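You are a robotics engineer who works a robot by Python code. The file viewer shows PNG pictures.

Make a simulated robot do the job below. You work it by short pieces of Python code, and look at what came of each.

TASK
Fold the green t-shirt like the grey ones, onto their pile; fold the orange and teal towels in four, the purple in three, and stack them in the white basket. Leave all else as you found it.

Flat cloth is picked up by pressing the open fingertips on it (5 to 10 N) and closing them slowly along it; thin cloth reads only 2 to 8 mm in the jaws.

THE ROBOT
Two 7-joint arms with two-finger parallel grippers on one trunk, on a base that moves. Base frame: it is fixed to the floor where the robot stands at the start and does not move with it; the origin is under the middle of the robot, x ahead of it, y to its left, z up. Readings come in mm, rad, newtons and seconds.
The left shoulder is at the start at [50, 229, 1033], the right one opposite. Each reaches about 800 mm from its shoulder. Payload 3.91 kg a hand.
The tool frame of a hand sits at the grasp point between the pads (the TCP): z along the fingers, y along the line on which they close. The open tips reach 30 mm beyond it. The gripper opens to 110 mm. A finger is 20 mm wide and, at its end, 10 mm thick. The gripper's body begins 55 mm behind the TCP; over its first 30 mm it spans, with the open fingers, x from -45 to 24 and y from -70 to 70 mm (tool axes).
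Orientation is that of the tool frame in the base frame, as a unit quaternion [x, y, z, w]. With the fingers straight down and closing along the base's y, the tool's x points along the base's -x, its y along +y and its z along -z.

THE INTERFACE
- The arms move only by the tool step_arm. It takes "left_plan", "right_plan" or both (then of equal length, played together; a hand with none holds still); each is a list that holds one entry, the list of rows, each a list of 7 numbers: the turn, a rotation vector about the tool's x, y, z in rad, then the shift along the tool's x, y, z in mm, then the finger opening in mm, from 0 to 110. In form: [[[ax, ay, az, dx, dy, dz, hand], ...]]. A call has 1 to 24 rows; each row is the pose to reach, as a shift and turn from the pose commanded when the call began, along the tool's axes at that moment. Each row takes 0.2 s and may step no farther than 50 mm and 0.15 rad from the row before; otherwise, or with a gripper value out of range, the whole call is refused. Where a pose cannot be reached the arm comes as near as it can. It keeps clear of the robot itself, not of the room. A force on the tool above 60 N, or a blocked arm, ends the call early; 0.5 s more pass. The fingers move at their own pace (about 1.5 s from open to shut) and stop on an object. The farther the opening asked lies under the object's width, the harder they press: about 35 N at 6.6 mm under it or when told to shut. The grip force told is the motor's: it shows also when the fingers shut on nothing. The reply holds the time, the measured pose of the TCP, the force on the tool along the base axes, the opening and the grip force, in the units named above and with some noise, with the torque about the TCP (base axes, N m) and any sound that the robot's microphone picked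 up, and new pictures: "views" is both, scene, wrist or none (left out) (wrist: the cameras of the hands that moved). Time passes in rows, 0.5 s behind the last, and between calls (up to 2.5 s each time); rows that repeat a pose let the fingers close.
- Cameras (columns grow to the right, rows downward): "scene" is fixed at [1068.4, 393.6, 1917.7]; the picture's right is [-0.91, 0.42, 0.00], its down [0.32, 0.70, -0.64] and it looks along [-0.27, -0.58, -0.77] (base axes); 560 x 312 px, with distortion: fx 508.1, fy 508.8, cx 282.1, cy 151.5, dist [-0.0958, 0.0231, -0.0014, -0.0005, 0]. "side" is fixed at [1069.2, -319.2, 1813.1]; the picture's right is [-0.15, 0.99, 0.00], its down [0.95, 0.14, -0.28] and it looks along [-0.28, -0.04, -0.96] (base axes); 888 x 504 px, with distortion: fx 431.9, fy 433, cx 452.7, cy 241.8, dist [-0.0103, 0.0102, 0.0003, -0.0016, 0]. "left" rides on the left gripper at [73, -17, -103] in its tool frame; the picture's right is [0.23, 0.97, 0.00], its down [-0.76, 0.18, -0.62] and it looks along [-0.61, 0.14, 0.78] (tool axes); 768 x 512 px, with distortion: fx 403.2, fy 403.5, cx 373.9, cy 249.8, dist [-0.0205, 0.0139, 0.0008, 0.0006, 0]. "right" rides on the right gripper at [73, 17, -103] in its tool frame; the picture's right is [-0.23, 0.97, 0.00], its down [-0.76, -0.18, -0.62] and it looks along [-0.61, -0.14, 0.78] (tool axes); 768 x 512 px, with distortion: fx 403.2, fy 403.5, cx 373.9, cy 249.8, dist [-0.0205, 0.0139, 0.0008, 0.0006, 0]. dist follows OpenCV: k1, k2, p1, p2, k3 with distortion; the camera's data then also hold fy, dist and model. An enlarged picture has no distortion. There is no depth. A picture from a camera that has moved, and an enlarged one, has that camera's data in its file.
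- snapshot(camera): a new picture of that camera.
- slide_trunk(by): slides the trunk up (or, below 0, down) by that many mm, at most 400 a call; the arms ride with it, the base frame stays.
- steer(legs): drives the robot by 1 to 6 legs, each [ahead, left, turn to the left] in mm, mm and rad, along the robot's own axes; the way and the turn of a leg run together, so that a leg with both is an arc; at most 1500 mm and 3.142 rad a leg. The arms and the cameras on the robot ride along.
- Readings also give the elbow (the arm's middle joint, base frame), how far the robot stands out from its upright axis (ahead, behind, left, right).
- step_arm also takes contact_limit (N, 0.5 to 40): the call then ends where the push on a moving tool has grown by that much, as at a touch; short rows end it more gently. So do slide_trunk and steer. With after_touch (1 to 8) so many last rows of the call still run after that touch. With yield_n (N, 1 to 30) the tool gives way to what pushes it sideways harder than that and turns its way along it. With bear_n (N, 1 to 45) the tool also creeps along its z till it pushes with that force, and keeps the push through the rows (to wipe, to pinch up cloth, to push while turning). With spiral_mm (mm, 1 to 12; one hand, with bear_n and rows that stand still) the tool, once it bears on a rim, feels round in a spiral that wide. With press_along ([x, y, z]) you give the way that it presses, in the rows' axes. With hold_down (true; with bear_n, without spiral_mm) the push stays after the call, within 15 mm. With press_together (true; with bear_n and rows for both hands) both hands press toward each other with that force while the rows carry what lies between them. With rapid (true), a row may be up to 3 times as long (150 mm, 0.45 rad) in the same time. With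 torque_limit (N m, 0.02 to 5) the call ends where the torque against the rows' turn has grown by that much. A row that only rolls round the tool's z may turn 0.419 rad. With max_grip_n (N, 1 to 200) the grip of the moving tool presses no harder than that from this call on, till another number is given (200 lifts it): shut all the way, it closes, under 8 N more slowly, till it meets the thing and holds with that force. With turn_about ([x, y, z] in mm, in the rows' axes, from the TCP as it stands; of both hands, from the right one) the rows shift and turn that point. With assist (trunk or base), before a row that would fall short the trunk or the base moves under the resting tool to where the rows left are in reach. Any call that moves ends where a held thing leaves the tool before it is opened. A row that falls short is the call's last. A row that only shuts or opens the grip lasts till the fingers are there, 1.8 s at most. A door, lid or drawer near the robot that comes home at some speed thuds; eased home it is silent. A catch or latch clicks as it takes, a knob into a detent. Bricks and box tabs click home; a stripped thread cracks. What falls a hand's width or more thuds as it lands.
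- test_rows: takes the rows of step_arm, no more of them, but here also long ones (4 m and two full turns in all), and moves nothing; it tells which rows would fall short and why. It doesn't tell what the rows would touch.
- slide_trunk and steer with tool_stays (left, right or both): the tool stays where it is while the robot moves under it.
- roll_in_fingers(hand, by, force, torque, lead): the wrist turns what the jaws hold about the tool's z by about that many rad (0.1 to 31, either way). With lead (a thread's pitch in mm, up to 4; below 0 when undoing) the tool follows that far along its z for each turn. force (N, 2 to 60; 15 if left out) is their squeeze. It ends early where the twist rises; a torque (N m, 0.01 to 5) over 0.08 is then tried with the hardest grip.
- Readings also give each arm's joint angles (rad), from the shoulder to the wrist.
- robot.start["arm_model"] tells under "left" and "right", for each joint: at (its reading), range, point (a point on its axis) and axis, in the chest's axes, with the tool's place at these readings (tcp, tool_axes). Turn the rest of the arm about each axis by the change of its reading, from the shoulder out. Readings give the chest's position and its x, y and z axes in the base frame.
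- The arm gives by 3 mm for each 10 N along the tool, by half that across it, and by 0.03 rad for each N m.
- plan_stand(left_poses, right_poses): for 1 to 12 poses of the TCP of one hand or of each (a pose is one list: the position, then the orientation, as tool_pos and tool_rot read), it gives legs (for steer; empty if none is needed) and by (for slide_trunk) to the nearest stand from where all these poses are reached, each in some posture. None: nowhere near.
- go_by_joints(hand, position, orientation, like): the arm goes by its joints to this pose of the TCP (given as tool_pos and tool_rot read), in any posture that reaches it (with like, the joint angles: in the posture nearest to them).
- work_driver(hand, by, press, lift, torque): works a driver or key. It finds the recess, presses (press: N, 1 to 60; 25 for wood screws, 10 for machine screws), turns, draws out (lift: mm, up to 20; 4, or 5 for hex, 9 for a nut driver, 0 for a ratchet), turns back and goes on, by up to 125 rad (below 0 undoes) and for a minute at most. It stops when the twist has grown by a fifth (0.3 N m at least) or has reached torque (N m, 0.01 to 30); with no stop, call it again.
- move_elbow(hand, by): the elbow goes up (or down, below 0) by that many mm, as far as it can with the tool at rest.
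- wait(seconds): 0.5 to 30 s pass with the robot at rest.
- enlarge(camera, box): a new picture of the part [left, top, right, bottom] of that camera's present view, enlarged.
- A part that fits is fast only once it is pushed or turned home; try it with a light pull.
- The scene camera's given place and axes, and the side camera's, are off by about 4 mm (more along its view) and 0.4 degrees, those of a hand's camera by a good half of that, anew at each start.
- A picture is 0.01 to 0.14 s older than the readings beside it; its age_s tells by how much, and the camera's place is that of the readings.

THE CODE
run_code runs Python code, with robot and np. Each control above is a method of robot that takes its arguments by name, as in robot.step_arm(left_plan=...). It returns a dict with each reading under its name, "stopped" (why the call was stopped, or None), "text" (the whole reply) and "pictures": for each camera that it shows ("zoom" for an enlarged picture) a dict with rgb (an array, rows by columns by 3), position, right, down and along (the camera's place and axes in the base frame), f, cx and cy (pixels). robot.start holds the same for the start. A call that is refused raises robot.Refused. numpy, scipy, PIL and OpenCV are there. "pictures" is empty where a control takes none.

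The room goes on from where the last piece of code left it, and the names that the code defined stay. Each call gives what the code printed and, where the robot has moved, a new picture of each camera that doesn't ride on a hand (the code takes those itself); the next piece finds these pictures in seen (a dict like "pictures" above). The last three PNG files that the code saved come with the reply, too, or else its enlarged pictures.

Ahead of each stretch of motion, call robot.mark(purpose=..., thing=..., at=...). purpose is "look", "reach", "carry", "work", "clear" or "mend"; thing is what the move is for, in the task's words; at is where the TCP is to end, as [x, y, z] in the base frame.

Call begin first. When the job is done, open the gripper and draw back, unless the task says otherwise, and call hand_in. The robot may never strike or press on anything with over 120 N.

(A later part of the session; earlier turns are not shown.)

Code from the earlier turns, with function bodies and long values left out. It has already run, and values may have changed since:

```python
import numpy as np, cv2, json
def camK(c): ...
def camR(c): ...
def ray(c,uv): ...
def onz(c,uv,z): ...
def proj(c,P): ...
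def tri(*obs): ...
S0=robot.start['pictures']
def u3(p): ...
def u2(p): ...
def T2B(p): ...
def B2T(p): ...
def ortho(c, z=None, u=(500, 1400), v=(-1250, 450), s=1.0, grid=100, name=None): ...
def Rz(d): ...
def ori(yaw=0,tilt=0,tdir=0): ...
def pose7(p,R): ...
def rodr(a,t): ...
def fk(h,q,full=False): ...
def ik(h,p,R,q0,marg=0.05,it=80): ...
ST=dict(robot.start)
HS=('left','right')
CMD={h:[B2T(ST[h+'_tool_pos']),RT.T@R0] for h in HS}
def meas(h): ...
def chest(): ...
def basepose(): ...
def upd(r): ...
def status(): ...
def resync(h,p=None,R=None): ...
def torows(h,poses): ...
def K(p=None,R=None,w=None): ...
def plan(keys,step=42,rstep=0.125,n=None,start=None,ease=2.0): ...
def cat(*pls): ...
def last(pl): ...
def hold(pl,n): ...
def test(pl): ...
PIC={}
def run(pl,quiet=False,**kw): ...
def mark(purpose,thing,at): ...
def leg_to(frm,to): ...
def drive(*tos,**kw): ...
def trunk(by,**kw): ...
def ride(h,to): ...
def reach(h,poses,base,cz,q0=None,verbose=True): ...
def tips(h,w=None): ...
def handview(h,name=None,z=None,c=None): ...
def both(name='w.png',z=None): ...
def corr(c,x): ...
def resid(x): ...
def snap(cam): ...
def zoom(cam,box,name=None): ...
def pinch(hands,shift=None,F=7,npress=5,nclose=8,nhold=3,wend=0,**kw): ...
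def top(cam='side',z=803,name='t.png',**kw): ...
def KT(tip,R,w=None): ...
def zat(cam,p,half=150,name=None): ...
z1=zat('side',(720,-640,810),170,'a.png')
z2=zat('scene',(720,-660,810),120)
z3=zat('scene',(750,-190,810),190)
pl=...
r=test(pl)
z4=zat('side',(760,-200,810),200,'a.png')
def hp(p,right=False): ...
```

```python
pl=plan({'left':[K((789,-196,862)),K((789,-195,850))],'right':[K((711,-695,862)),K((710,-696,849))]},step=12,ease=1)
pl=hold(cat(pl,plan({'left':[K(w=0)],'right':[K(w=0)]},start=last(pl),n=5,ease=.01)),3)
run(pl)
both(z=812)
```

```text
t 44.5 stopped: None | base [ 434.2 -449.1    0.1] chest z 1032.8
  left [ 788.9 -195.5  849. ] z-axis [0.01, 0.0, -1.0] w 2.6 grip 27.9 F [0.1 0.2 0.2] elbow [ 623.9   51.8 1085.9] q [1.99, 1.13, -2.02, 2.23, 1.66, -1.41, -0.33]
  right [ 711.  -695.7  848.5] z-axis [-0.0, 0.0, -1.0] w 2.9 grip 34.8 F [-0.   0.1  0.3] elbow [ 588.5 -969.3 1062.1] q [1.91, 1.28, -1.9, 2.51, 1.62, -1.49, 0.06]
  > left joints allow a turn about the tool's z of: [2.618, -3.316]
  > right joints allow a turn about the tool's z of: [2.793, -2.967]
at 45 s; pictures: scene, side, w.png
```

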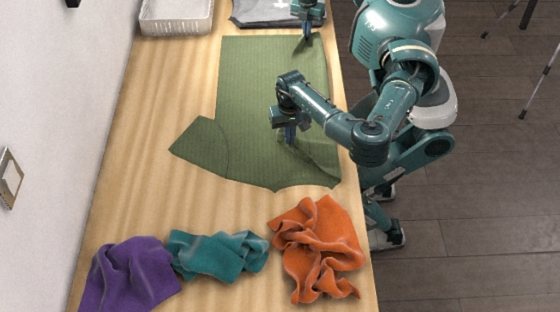

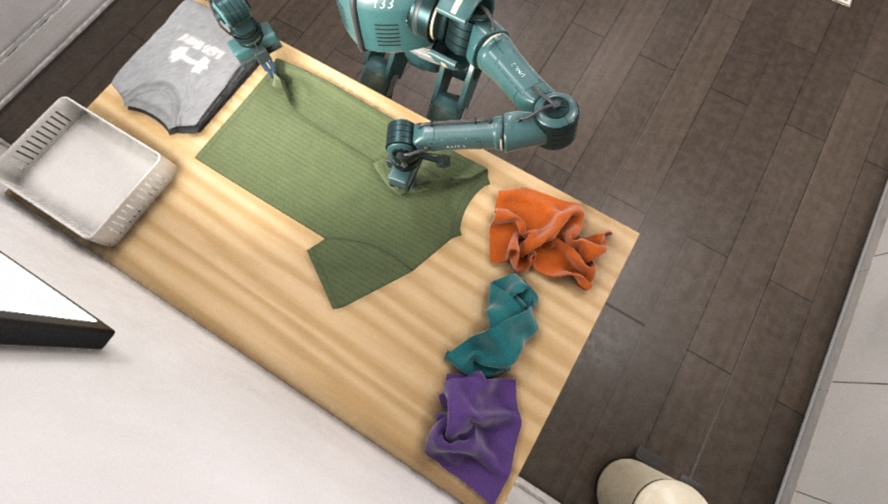

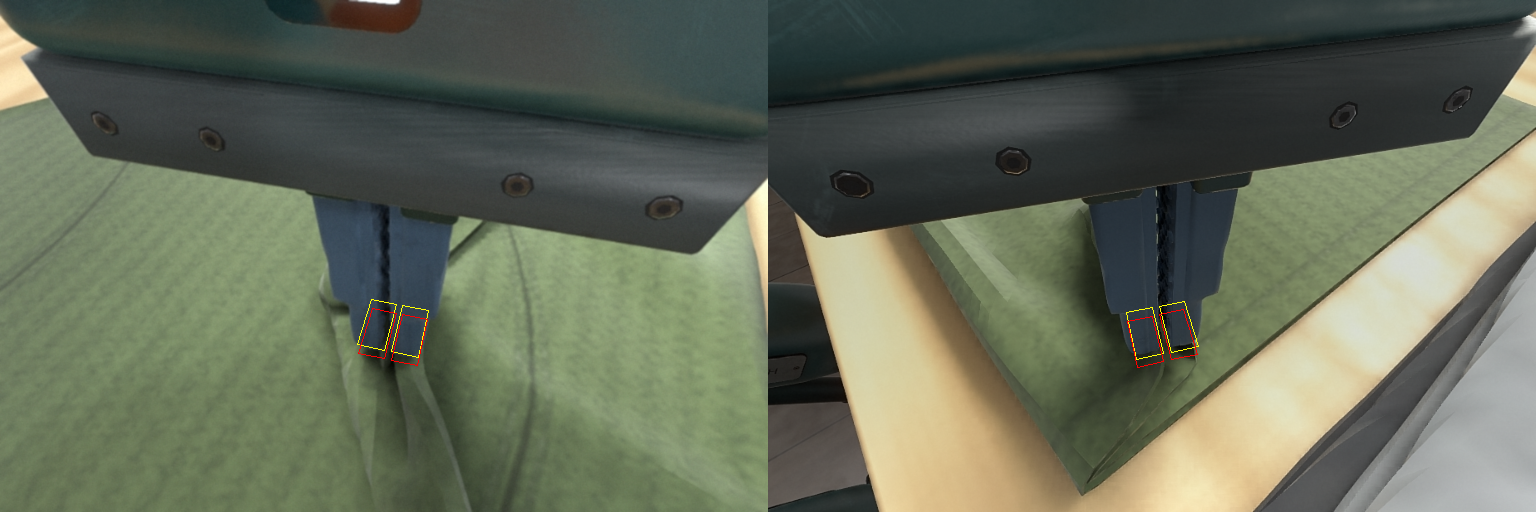

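```python
mark('mend','green t-shirt',(615,-195,1025))
pl=plan({'left':[KT((765,-194,900),ori(-85,-8)),KT((700,-193,975),ori(-90,-20)),KT((603,-193,1000),ori(-90,-30))],
         'right':[KT((700,-701,848),ori(75,-15)),KT((660,-707,882),ori(85,-28)),KT((606,-710,890),ori(90,-40))]},step=30)
r=test(pl)
if 'every row' in r['text']: run(pl)
zoom('scene',[200,10,440,210],'a.png');zoom('side',[200,20,520,260],'b.png');both(z=803)
```

```text
test(12 rows): every row is in reach
t 47.4 stopped: None | base [ 434.3 -449.1    0.1] chest z 1033.3
  left [ 617.7 -195.2 1024.1] z-axis [-0.5, 0.0, -0.87] w 2.6 grip 28.2 F [0.1 0.3 0.1] elbow [ 576.8   63.5 1119.9] q [2.35, 1.21, -1.77, 2.33, 2.65, -1.95, -0.27]
  right [ 625.7 -710.2  913. ] z-axis [-0.64, 0.01, -0.77] w 2.9 grip 35.2 F [ 0.4  0.2 -0.1] elbow [ 591.4 -968.1 1067.9] q [1.93, 1.26, -1.86, 2.37, 2.32, -1.84, -0.41]
  > left joints allow a turn about the tool's z of: [2.793, -3.491]
  > right joints allow a turn about the tool's z of: [3.491, -2.618]
at 48 s; pictures: scene, side, a.png, b.png, w.png
```

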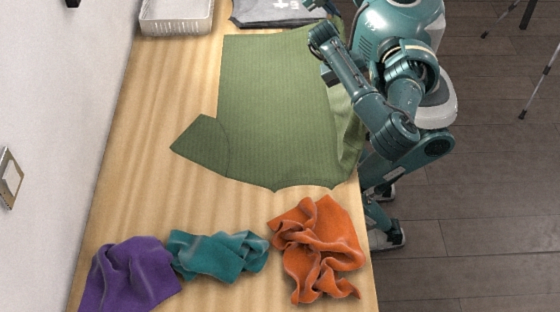

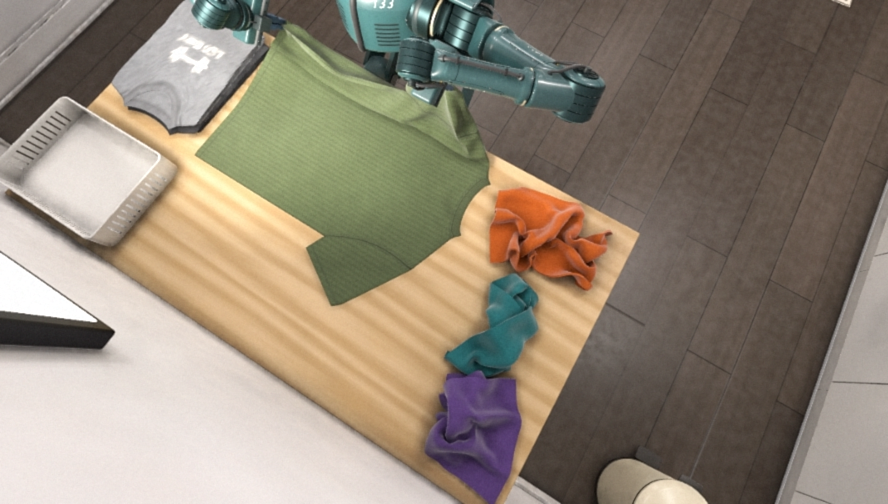

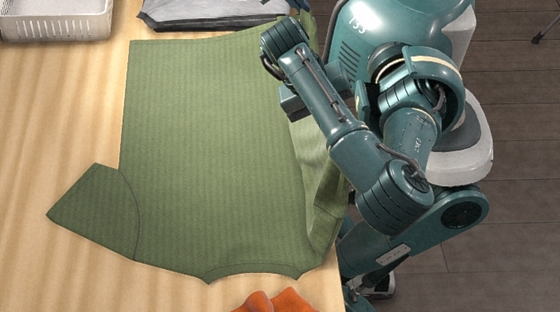

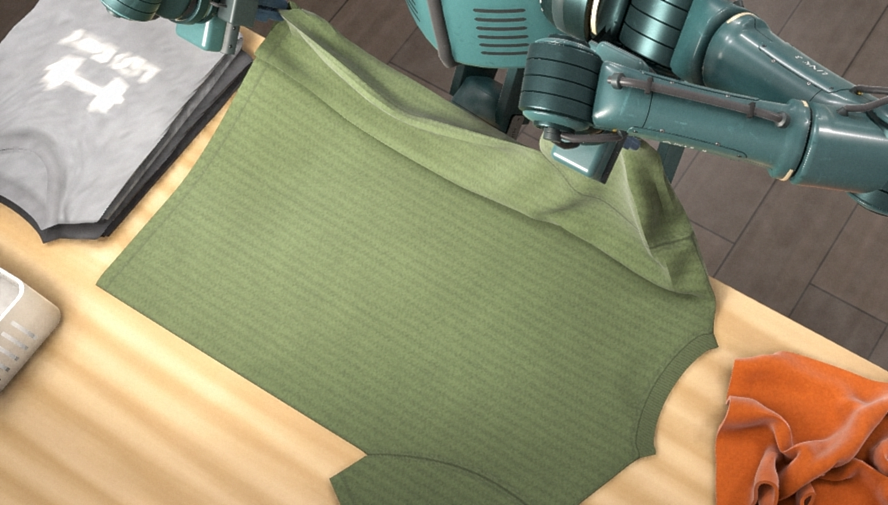

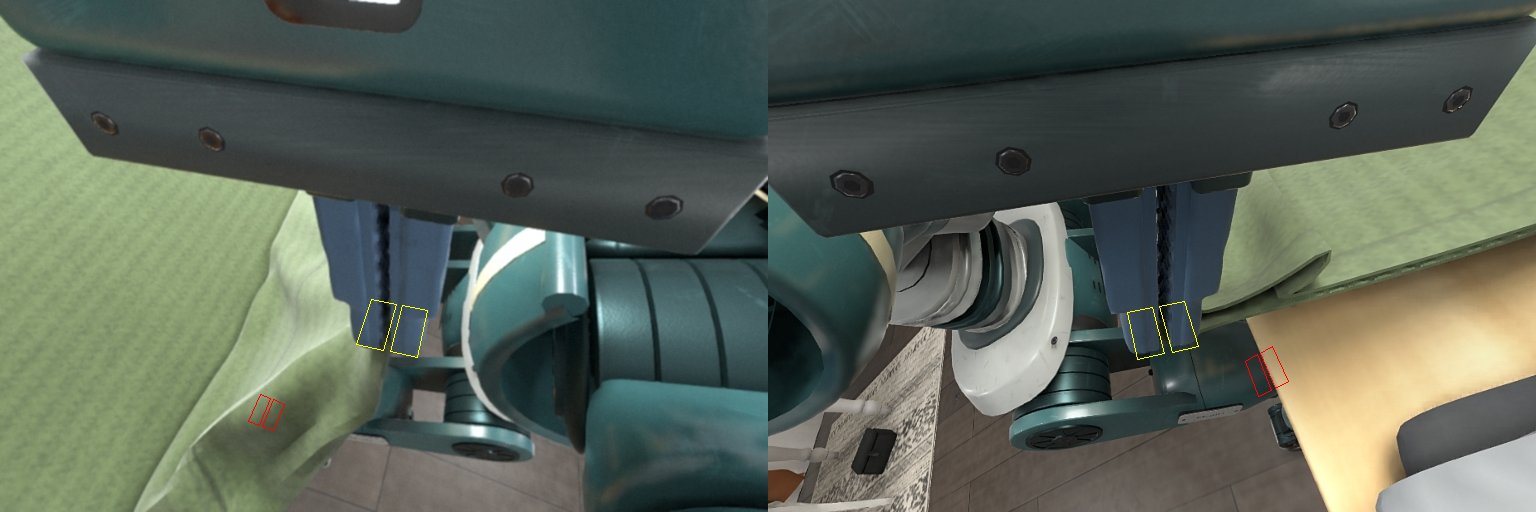

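```python
z1=zat('side',(670,-640,860),170,'a.png');zoom('right',[160,140,430,320],'b.png');z2=zat('scene',(680,-150,850),200,'c.png')
```

```text
at 48 s; pictures: a.png, b.png, c.png
```

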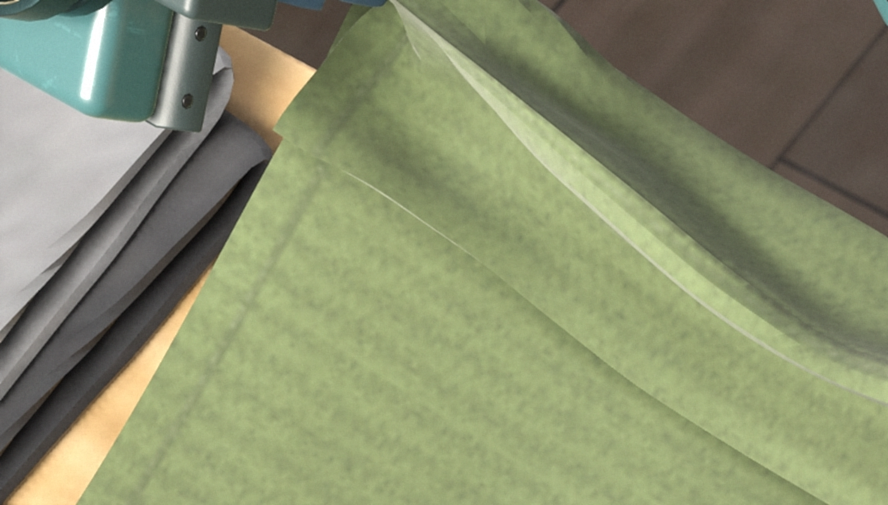

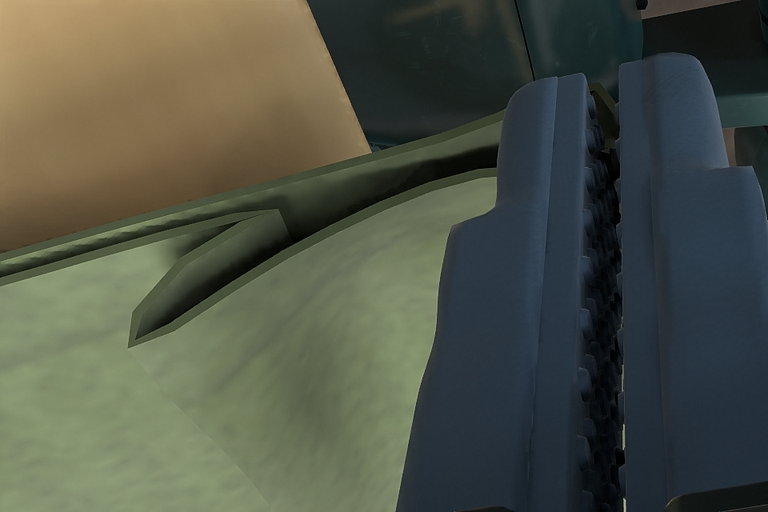

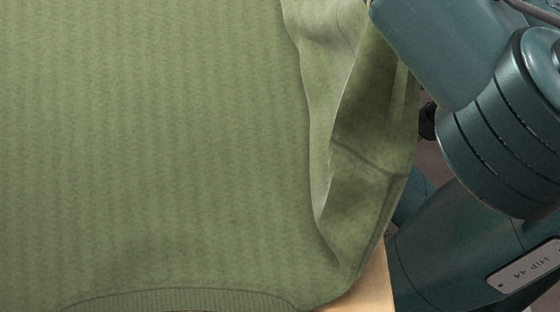

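```python
mark('work','green t-shirt',(868,-192,845))
pl=plan({'left':[KT((680,-193,965),ori(-90,-30)),KT((760,-193,905),ori(-90,-32)),KT((850,-192,820),ori(-90,-35))],
         'right':[KT((635,-711,868),ori(90,-38)),KT((668,-712,852),ori(90,-36)),KT((700,-713,838),ori(90,-34))]},step=26)
r=test(pl)
if 'every row' in r['text']: run(pl)
z1=zat('side',(700,-640,820),170,'a.png');z2=zat('scene',(730,-400,820),330,'c.png');both(z=808)
```

```text
test(14 rows): every row is in reach
t 51.6 stopped: None | base [ 434.2 -449.1    0.1] chest z 1032.6
  left [ 867.2 -190.3  845.3] z-axis [-0.57, -0.0, -0.82] w 2.6 grip 28.1 F [-0.4  0.2  0.3] elbow [ 728.7  -33.5 1073.8] q [1.77, 0.7, -1.99, 1.4, 2.13, -1.8, -0.93]
  right [ 717.4 -712.6  862.8] z-axis [-0.56, 0.0, -0.83] w 2.9 grip 35.2 F [-0.4  0.1  0. ] elbow [ 638.4 -945.  1065.8] q [1.83, 1.1, -1.92, 2.09, 2.1, -1.76, -0.59]
  > left joints allow a turn about the tool's z of: [2.094, -4.014]
  > right joints allow a turn about the tool's z of: [3.665, -2.443]
at 52 s; pictures: scene, side, a.png, c.png, w.png
```

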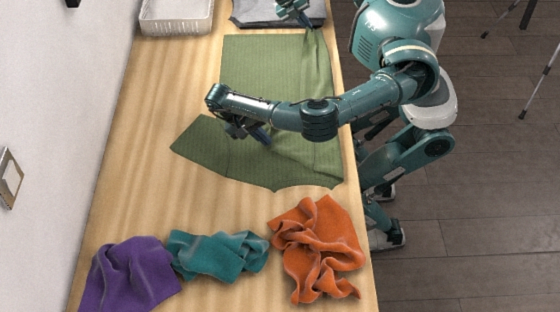

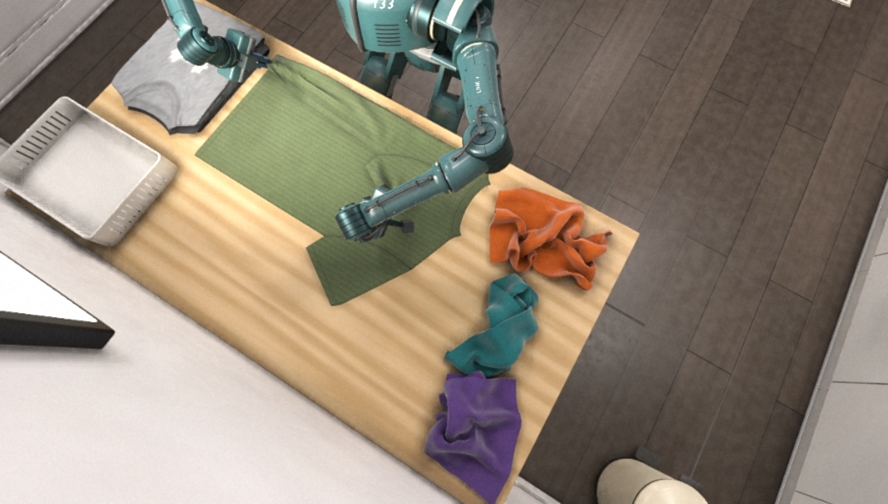

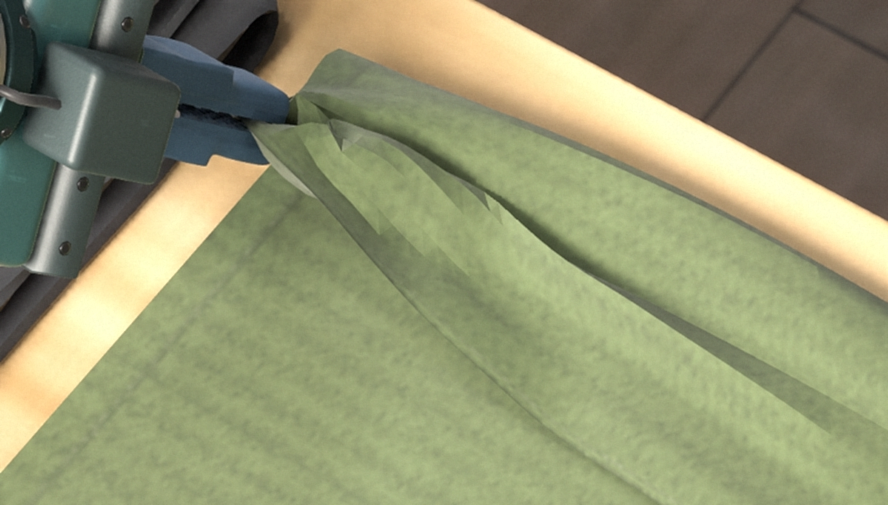

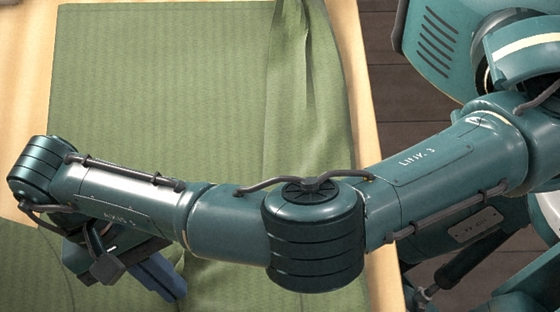

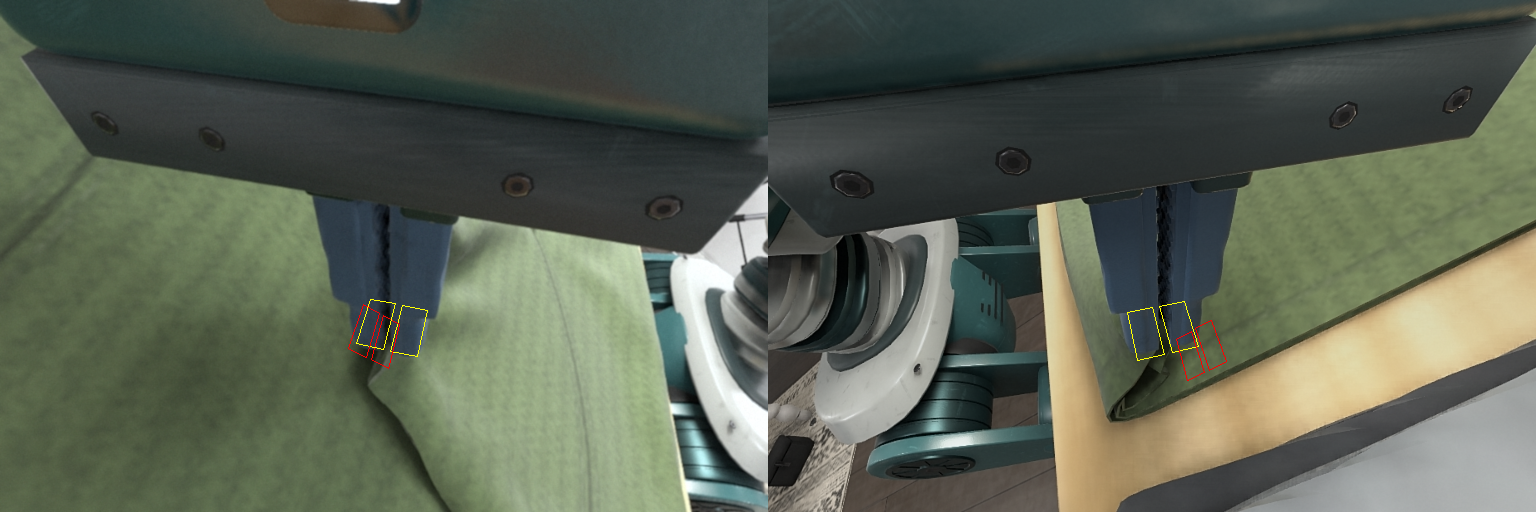

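```python
mark('clear','green t-shirt',(1040,-195,900))
pl=plan({'left':[KT((851,-192,823),ori(-90,-35),16),KT((864,-192,836),ori(-90,-33),30),KT((940,-194,865),ori(-90,-15),34),KT((1060,-196,860),ori(-90,8),34)],
         'right':[KT((702,-713,840),ori(90,-34),16),KT((718,-713,852),ori(90,-32),30),KT((800,-710,875),ori(90,-15),34),KT((940,-706,860),ori(90,0),34)]},step=36)
r=test(pl)
if 'every row' in r['text']: run(pl)
z1=zat('side',(700,-640,820),170,'a.png');top(u=(560,1200),v=(-800,50),s=1.4,z=805);top('scene',u=(560,1200),v=(-800,50),s=1.4,z=805,name='t2.png');
```

```text
test(11 rows): every row is in reach
t 54.7 stopped: None | base [ 434.2 -449.     0.1] chest z 1033.2
  left [1056.4 -192.4  891.3] z-axis [0.14, -0.0, -0.99] w 34.5 grip 0.1 F [-0.2  0.1 -0.1] elbow [ 752.3  -76.8 1096. ] q [1.82, 0.54, -1.92, 1.05, 1.8, -1.37, -1.1]
  right [ 940.6 -706.2  889.6] z-axis [-0.0, 0.0, -1.0] w 34.3 grip 0.1 F [-0.2  0.1  0.1] elbow [ 703.4 -891.1 1091.1] q [1.85, 0.82, -1.83, 1.57, 1.77, -1.52, -0.85]
  > left joints allow a turn about the tool's z of: [1.92, -4.189]
  > right joints allow a turn about the tool's z of: [3.84, -2.094]
at 55 s; pictures: scene, side, a.png, t.png, t2.png
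```

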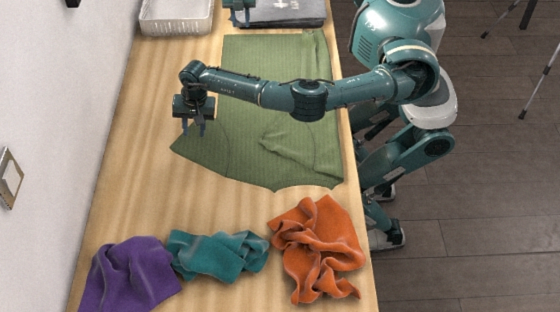

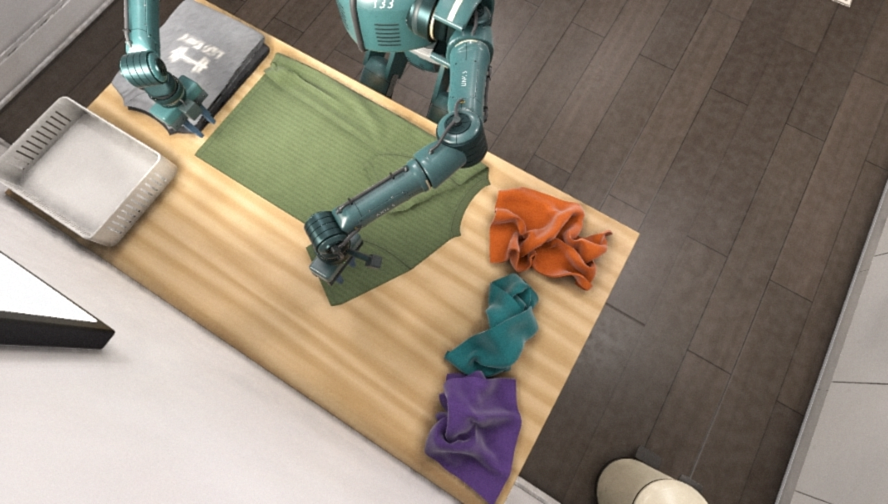

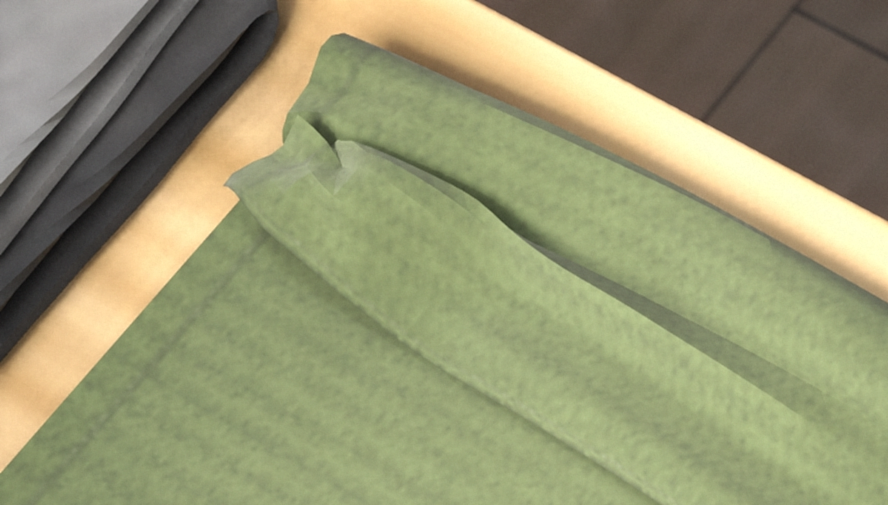

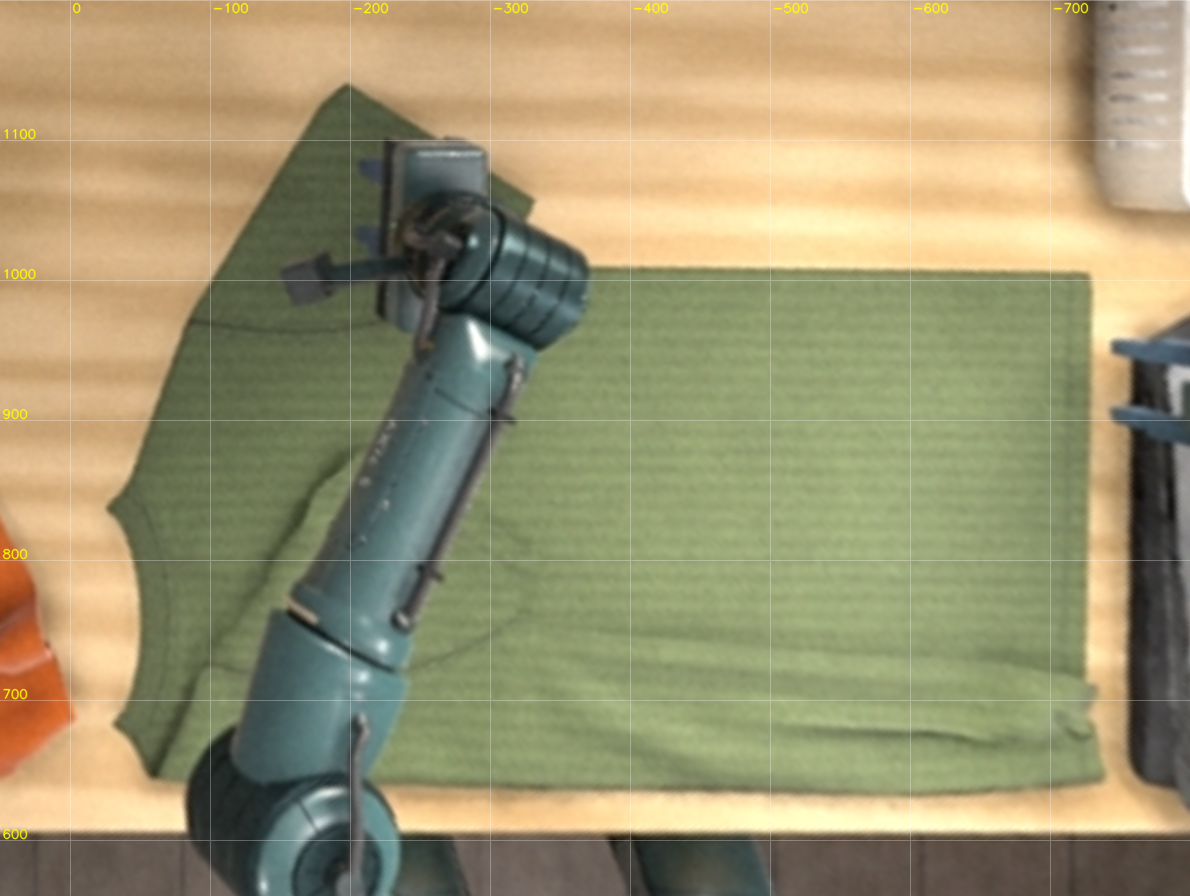

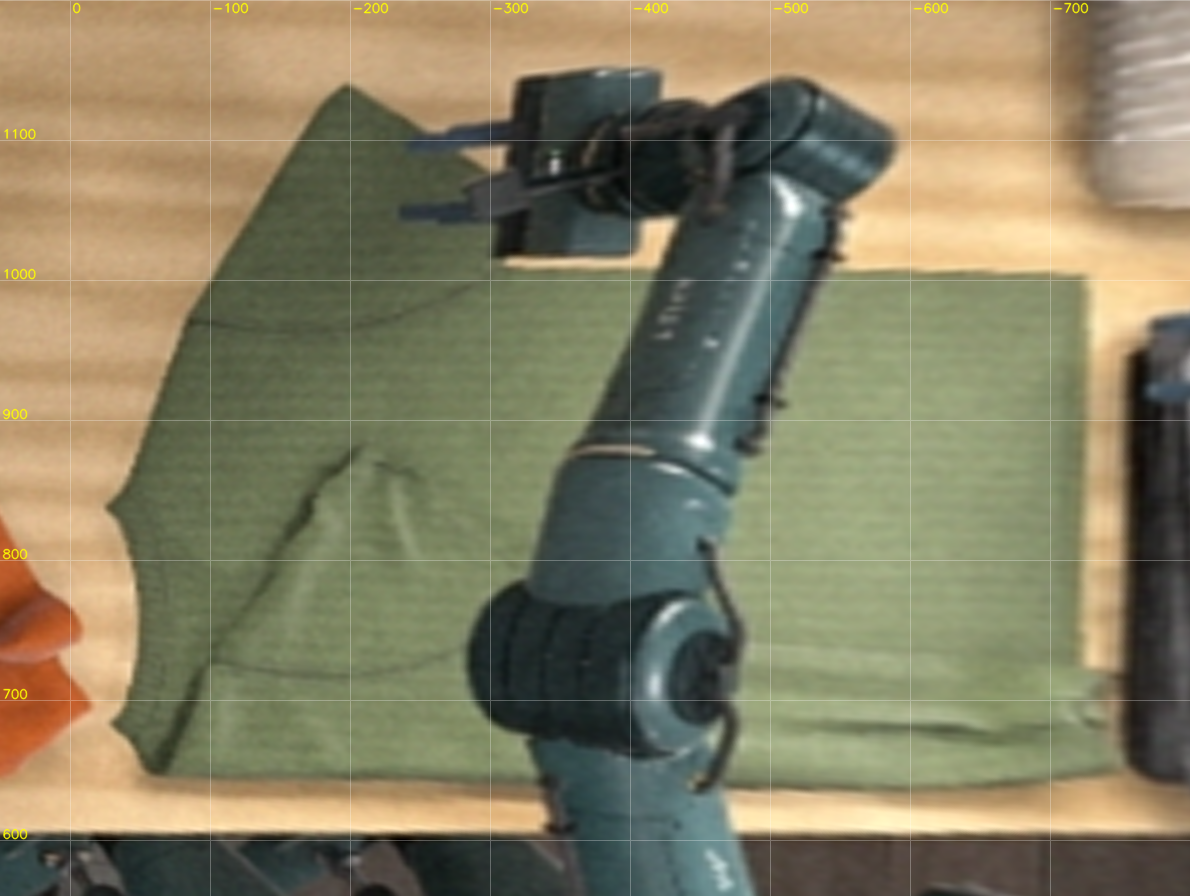

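```python
for u in (1105,1140):
    r=robot.plan_stand(left_poses=[pose7([u,-203,833],ori(-90))],right_poses=[pose7([u-20,-712,833],ori(90))]); print(u,r['legs'],r['by'])
r=robot.plan_stand(left_poses=[pose7([1105,-203,833],ori(-90))],right_poses=[pose7([985,-712,833],ori(90))]); print(r['legs'],r['by'])
for u in (1085,1092,1100):
    test(plan({'left':[K((u,-203,833),ori(-90))],'right':[K((985,-712,833),ori(90))]}))
print(ST['stands out'])
zoom('scene',[320,0,480,200],'a.png');
```

```text
1105 None None
1140 None None
[[0.0, 0.0, -0.262]] 0.0
test(4 rows): every row is in reach
test(4 rows): every row is in reach
test(4 rows): left hand would fall short: row 4 (row 4: the arm is stretched; short by 4.0 mm and 0.0 rad; no clear posture reaches the last pose from here; it does with the base 100.0 mm ahead and 0.0 to the left; it does with the tool turned by [-0.105, -0.244, 0.0] rad about the base axes; with assist the robot looks for a place from which the rows are in reach)
[670.0, 300.0, 440.0, 510.0]
at 55 s; pictures: scene, side, a.png
```

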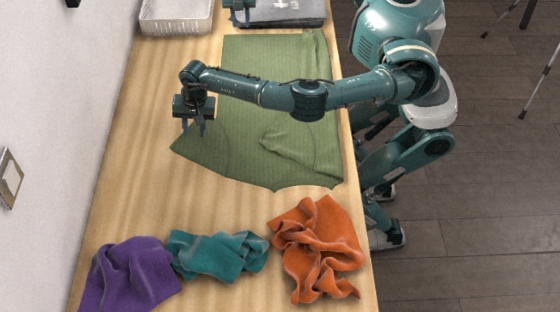

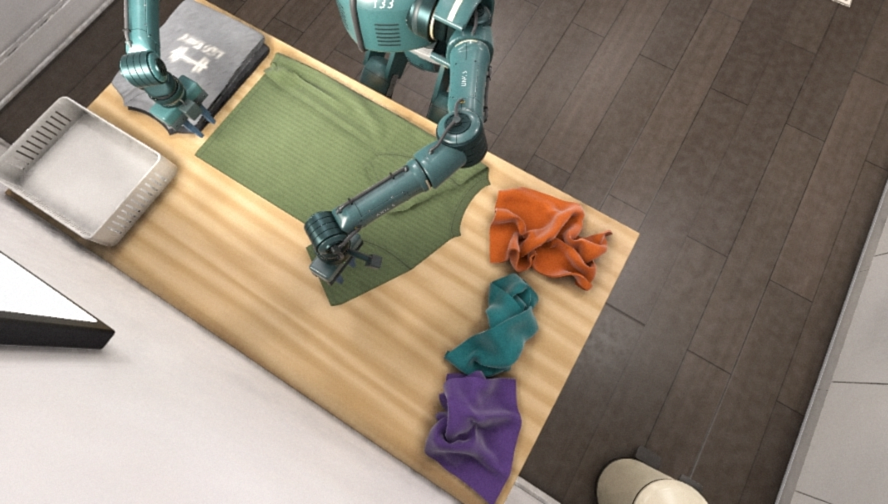

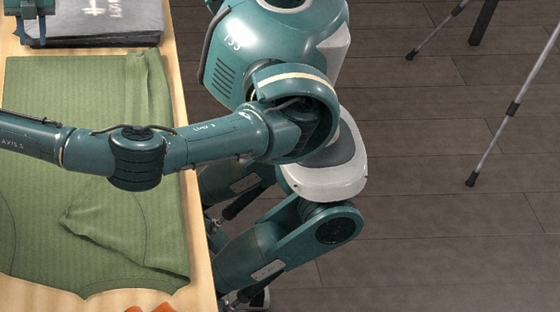

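```python
za=zoom('scene',[320,0,480,200]); print('tripod feet',B2T(onz(za,np.array([(470,185),(410,58),(475,45)]),0)))
mark('reach','green t-shirt',(1104,-203,838))
drive((438,-450,-6),tool_stays='both')
pl=plan({'left':[K((1095,-201,860),ori(-86),34),K((1104,-203,839),ori(-82),34)],'right':[K((976,-709,860),ori(90),34),K((984,-710,839),ori(90),34)]},step=25)
r=test(pl)
if 'every row' in r['text']: run(pl)
both()
```

```text
tripod feet [[ -491.2 -1032.9     0. ]
 [ -492.4 -1737.9     0. ]
 [ -781.2 -1813.3     0. ]]
t 56.3 stopped: None | base [ 438.3 -449.9   -5.9] chest z 1032.9
  left [1056.  -191.1  891.8] z-axis [0.15, 0.01, -0.99] w 34.5 grip 0.1 F [ 0.  -0.1 -0.1] elbow [ 761.   -55.7 1099.9] q [1.89, 0.74, -1.96, 1.24, 1.76, -1.36, -1.01]
  right [ 941.3 -703.9  890. ] z-axis [-0.0, -0.0, -1.0] w 34.3 grip 0.0 F [-0.1 -0.4  0. ] elbow [ 697.4 -879.5 1091.1] q [1.81, 0.65, -1.79, 1.47, 1.77, -1.52, -0.88]
test(5 rows): every row is in reach
t 57.7 stopped: None | base [ 438.3 -449.9   -5.9] chest z 1032.9
  left [1104.6 -202.4  839.2] z-axis [0.0, 0.0, -1.0] w 34.5 grip 0.0 F [-0.2  0.1  0.1] elbow [ 810.1 -144.9 1054. ] q [1.67, 0.43, -1.92, 0.62, 1.87, -1.47, -1.16]
  right [ 984.  -709.9  838.2] z-axis [-0.0, 0.0, -1.0] w 34.3 grip 0.1 F [-0.2 -0.1  0.1] elbow [ 722.5 -853.8 1061. ] q [1.69, 0.54, -1.79, 1.23, 1.72, -1.45, -1.0]
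  > left joints allow a turn about the tool's z of: [1.745, -4.189]
  > right joints allow a turn about the tool's z of: [4.014, -1.92]
at 58 s; pictures: scene, side, w.png
```

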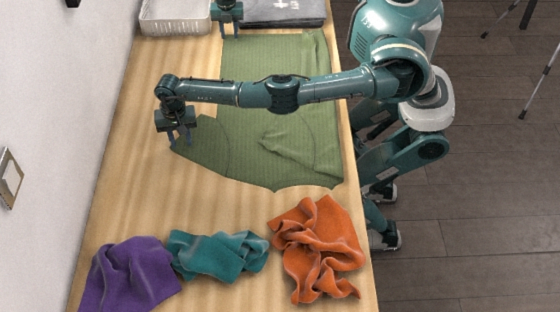

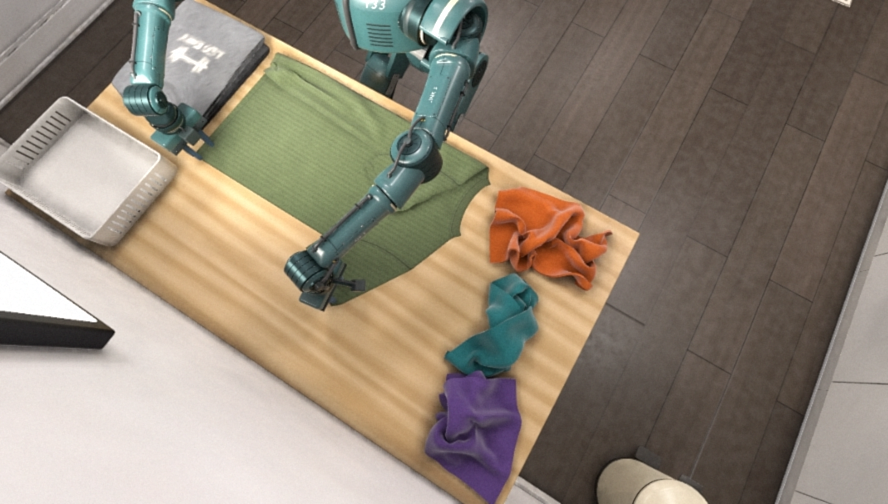

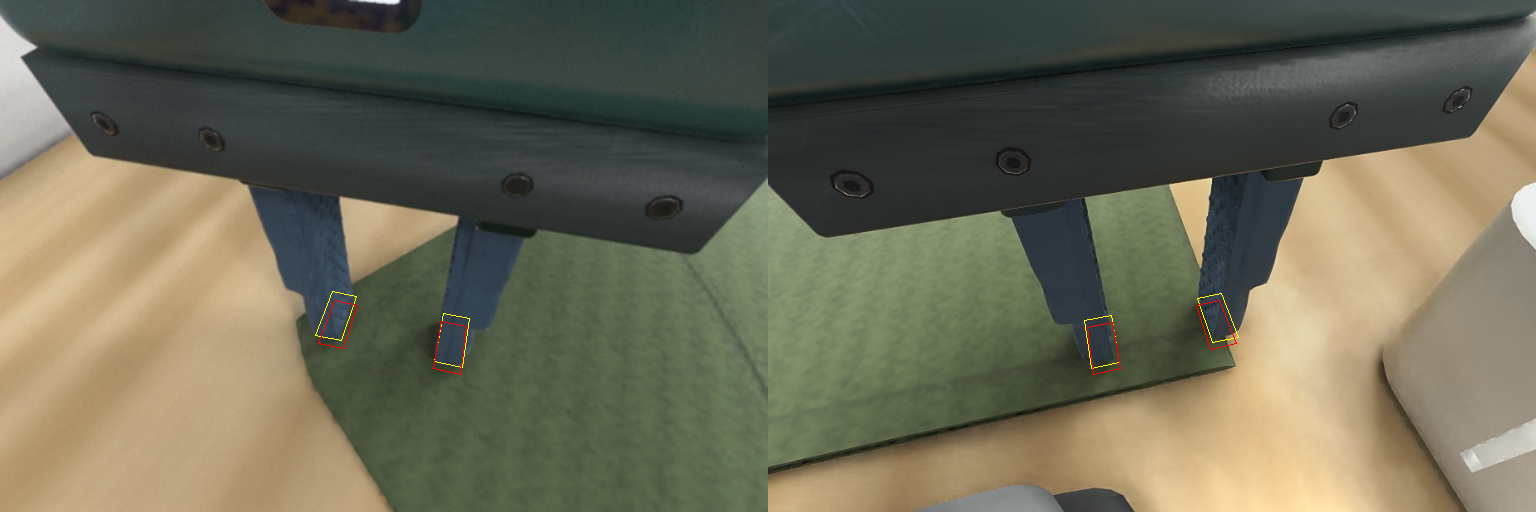

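```python
r=pinch(HS,{'left':(-14,-2,0),'right':(-14,0,0)},npress=4,nclose=7)
both()
```

```text
t 60.6 stopped: None | base [ 437.3 -450.2   -5.9] chest z 1032.9
  left [1091.3 -204.   835. ] z-axis [0.01, 0.0, -1.0] w 2.6 grip 6.6 F [1.  0.1 7. ] elbow [ 802.8 -122.7 1058.1] q [1.68, 0.51, -1.91, 0.78, 1.84, -1.43, -1.08]
  right [ 970.  -710.2  833.7] z-axis [0.01, 0.01, -1.0] w 6.1 grip 10.3 F [1.7 0.9 6.3] elbow [ 714.8 -865.9 1059.1] q [1.68, 0.59, -1.79, 1.32, 1.7, -1.44, -0.96]
  > left joints allow a turn about the tool's z of: [1.92, -4.189]
  > right joints allow a turn about the tool's z of: [4.014, -1.92]
at 61 s; pictures: scene, side, w.png
```

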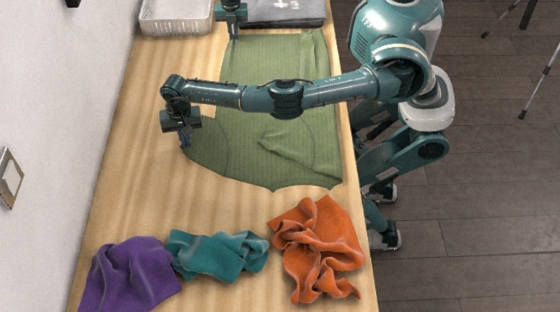

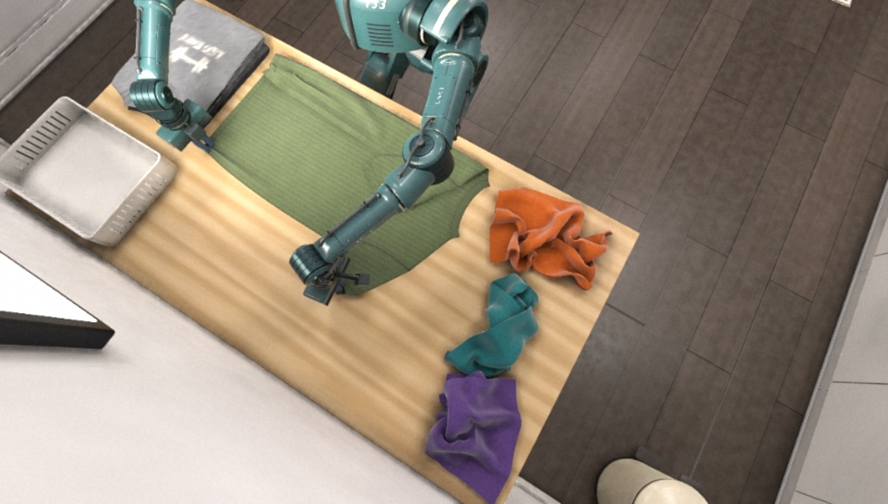

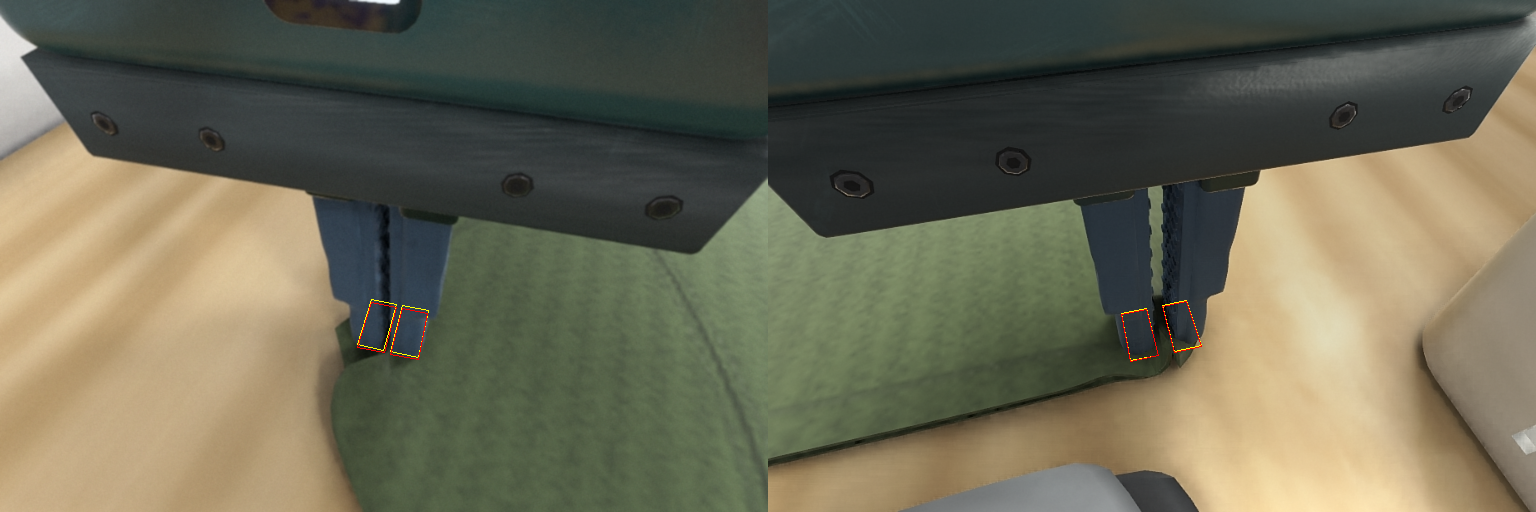

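```python
mark('work','green t-shirt',(703,-200,845))
pl=plan({'left':[KT((1075,-203,840),ori(-84,0)),KT((1010,-202,920),ori(-88,8)),KT((905,-200,968),ori(-90,18))],
         'right':[KT((962,-710,820),ori(90,0)),KT((940,-710,846),ori(90,8)),KT((903,-710,860),ori(90,18))]},step=26)
r=test(pl)
if 'every row' in r['text']: run(pl)
z2=zat('scene',(900,-350,850),330,'c.png');z1=zat('side',(900,-450,850),420,'a.png');both()
```

```text
test(13 rows): every row is in reach
t 63.8 stopped: None | base [ 438.2 -450.2   -5.9] chest z 1031.7
  left [ 893.7 -203.4  990.8] z-axis [0.31, 0.01, -0.95] w 2.6 grip 6.3 F [ 0.2  0.1 -0.5] elbow [ 659.    32.6 1114. ] q [2.21, 1.14, -1.84, 2.04, 1.68, -1.57, -0.58]
  right [ 893.5 -710.2  884.4] z-axis [0.3, -0.0, -0.95] w 3.9 grip 34.9 F [0.2 0.1 0.2] elbow [ 638.5 -935.4 1083. ] q [1.84, 0.91, -1.79, 1.96, 1.47, -1.32, -0.62]
  > left joints allow a turn about the tool's z of: [2.269, -3.491]
  > right joints allow a turn about the tool's z of: [3.665, -2.269]
at 64 s; pictures: scene, side, c.png, a.png, w.png
```

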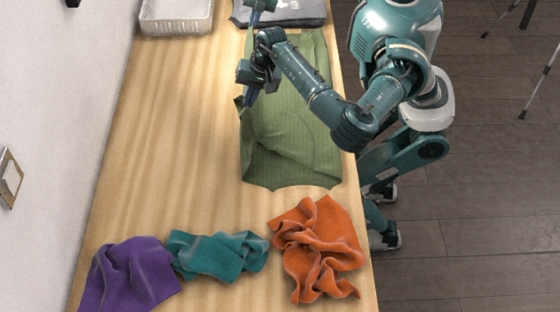

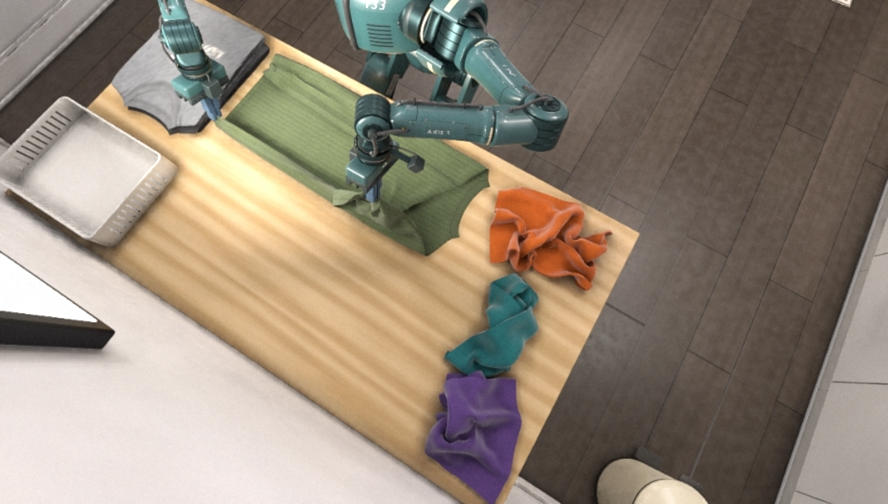

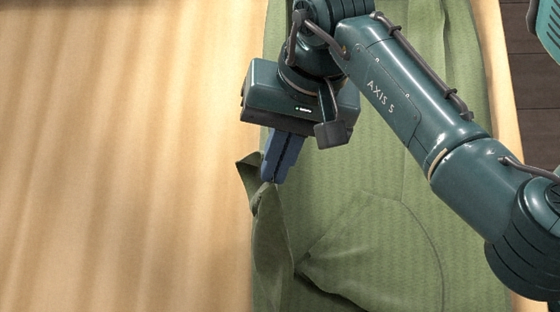

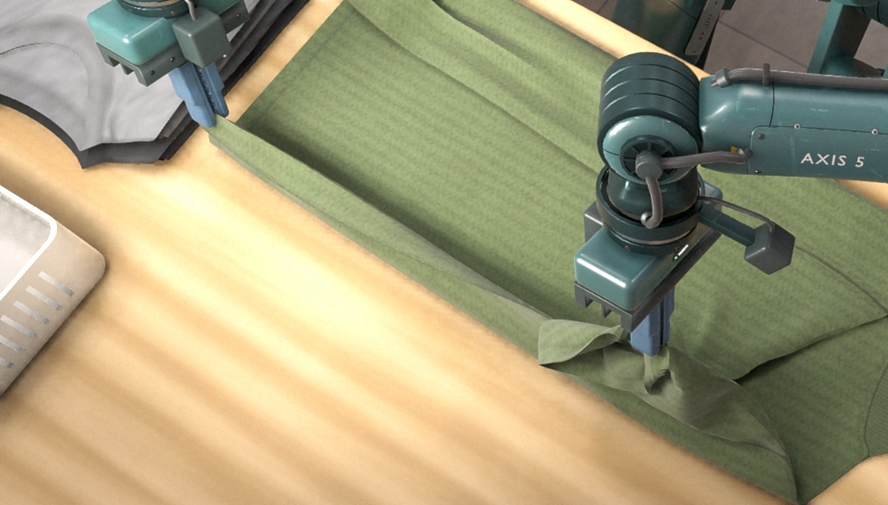

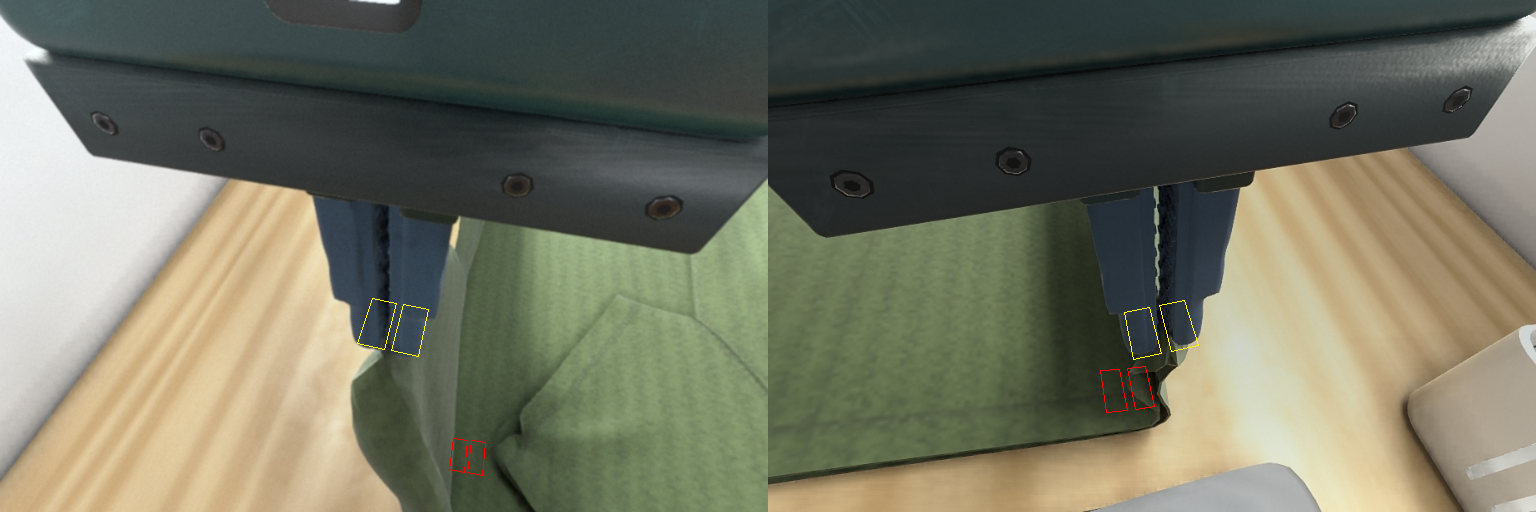

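```python
print('legs',B2T(onz(S0['right'],np.array([(570,108),(85,228),(492,279),(15,12)]),0)),B2T(onz(S0['left'],(381,104),0)))
Bn=(325,-590,-24)
reach('left',[CMD['left'],(np.array((695,-200,850.)),ori(-90,20))],Bn,1033);reach('right',[CMD['right'],(np.array((815,-710,845.)),ori(90,20))],Bn,1033)
```

```text
legs [[  647.1   325.2     0. ]
 [ 1265.7 -1027.5     0. ]
 [ 1264.1   337.3     0. ]
 [  655.4 -1018.      0. ]] [644.3 320.9   0. ]
left [ 893.7 -203.4  990.8] err 0.1 0.0 q [2.34, 1.66, -1.82, 1.65, 1.42, -1.8, -1.2] elbow [ 587.8 -116.5 1023.7] d 443 
left [ 695. -200.  850.] err 0.1 0.0 q [2.22, 2.52, -1.76, 2.39, 1.25, -1.75, -1.32] elbow [ 371.9 -144.   884.9] d 261 
right [ 893.5 -710.2  884.4] err 0.0 0.0 q [1.7, -0.18, -1.69, 0.88, 1.57, -1.29, -0.91] elbow [ 581.5 -872.1 1070.1] d 569 
right [ 815. -710.  845.] err 0.1 0.0 q [1.71, 0.04, -1.78, 1.44, 1.44, -1.2, -0.54] elbow [ 561.5 -939.  1073.4] d 485
at 64 s; pictures: none, as the robot has not moved
```

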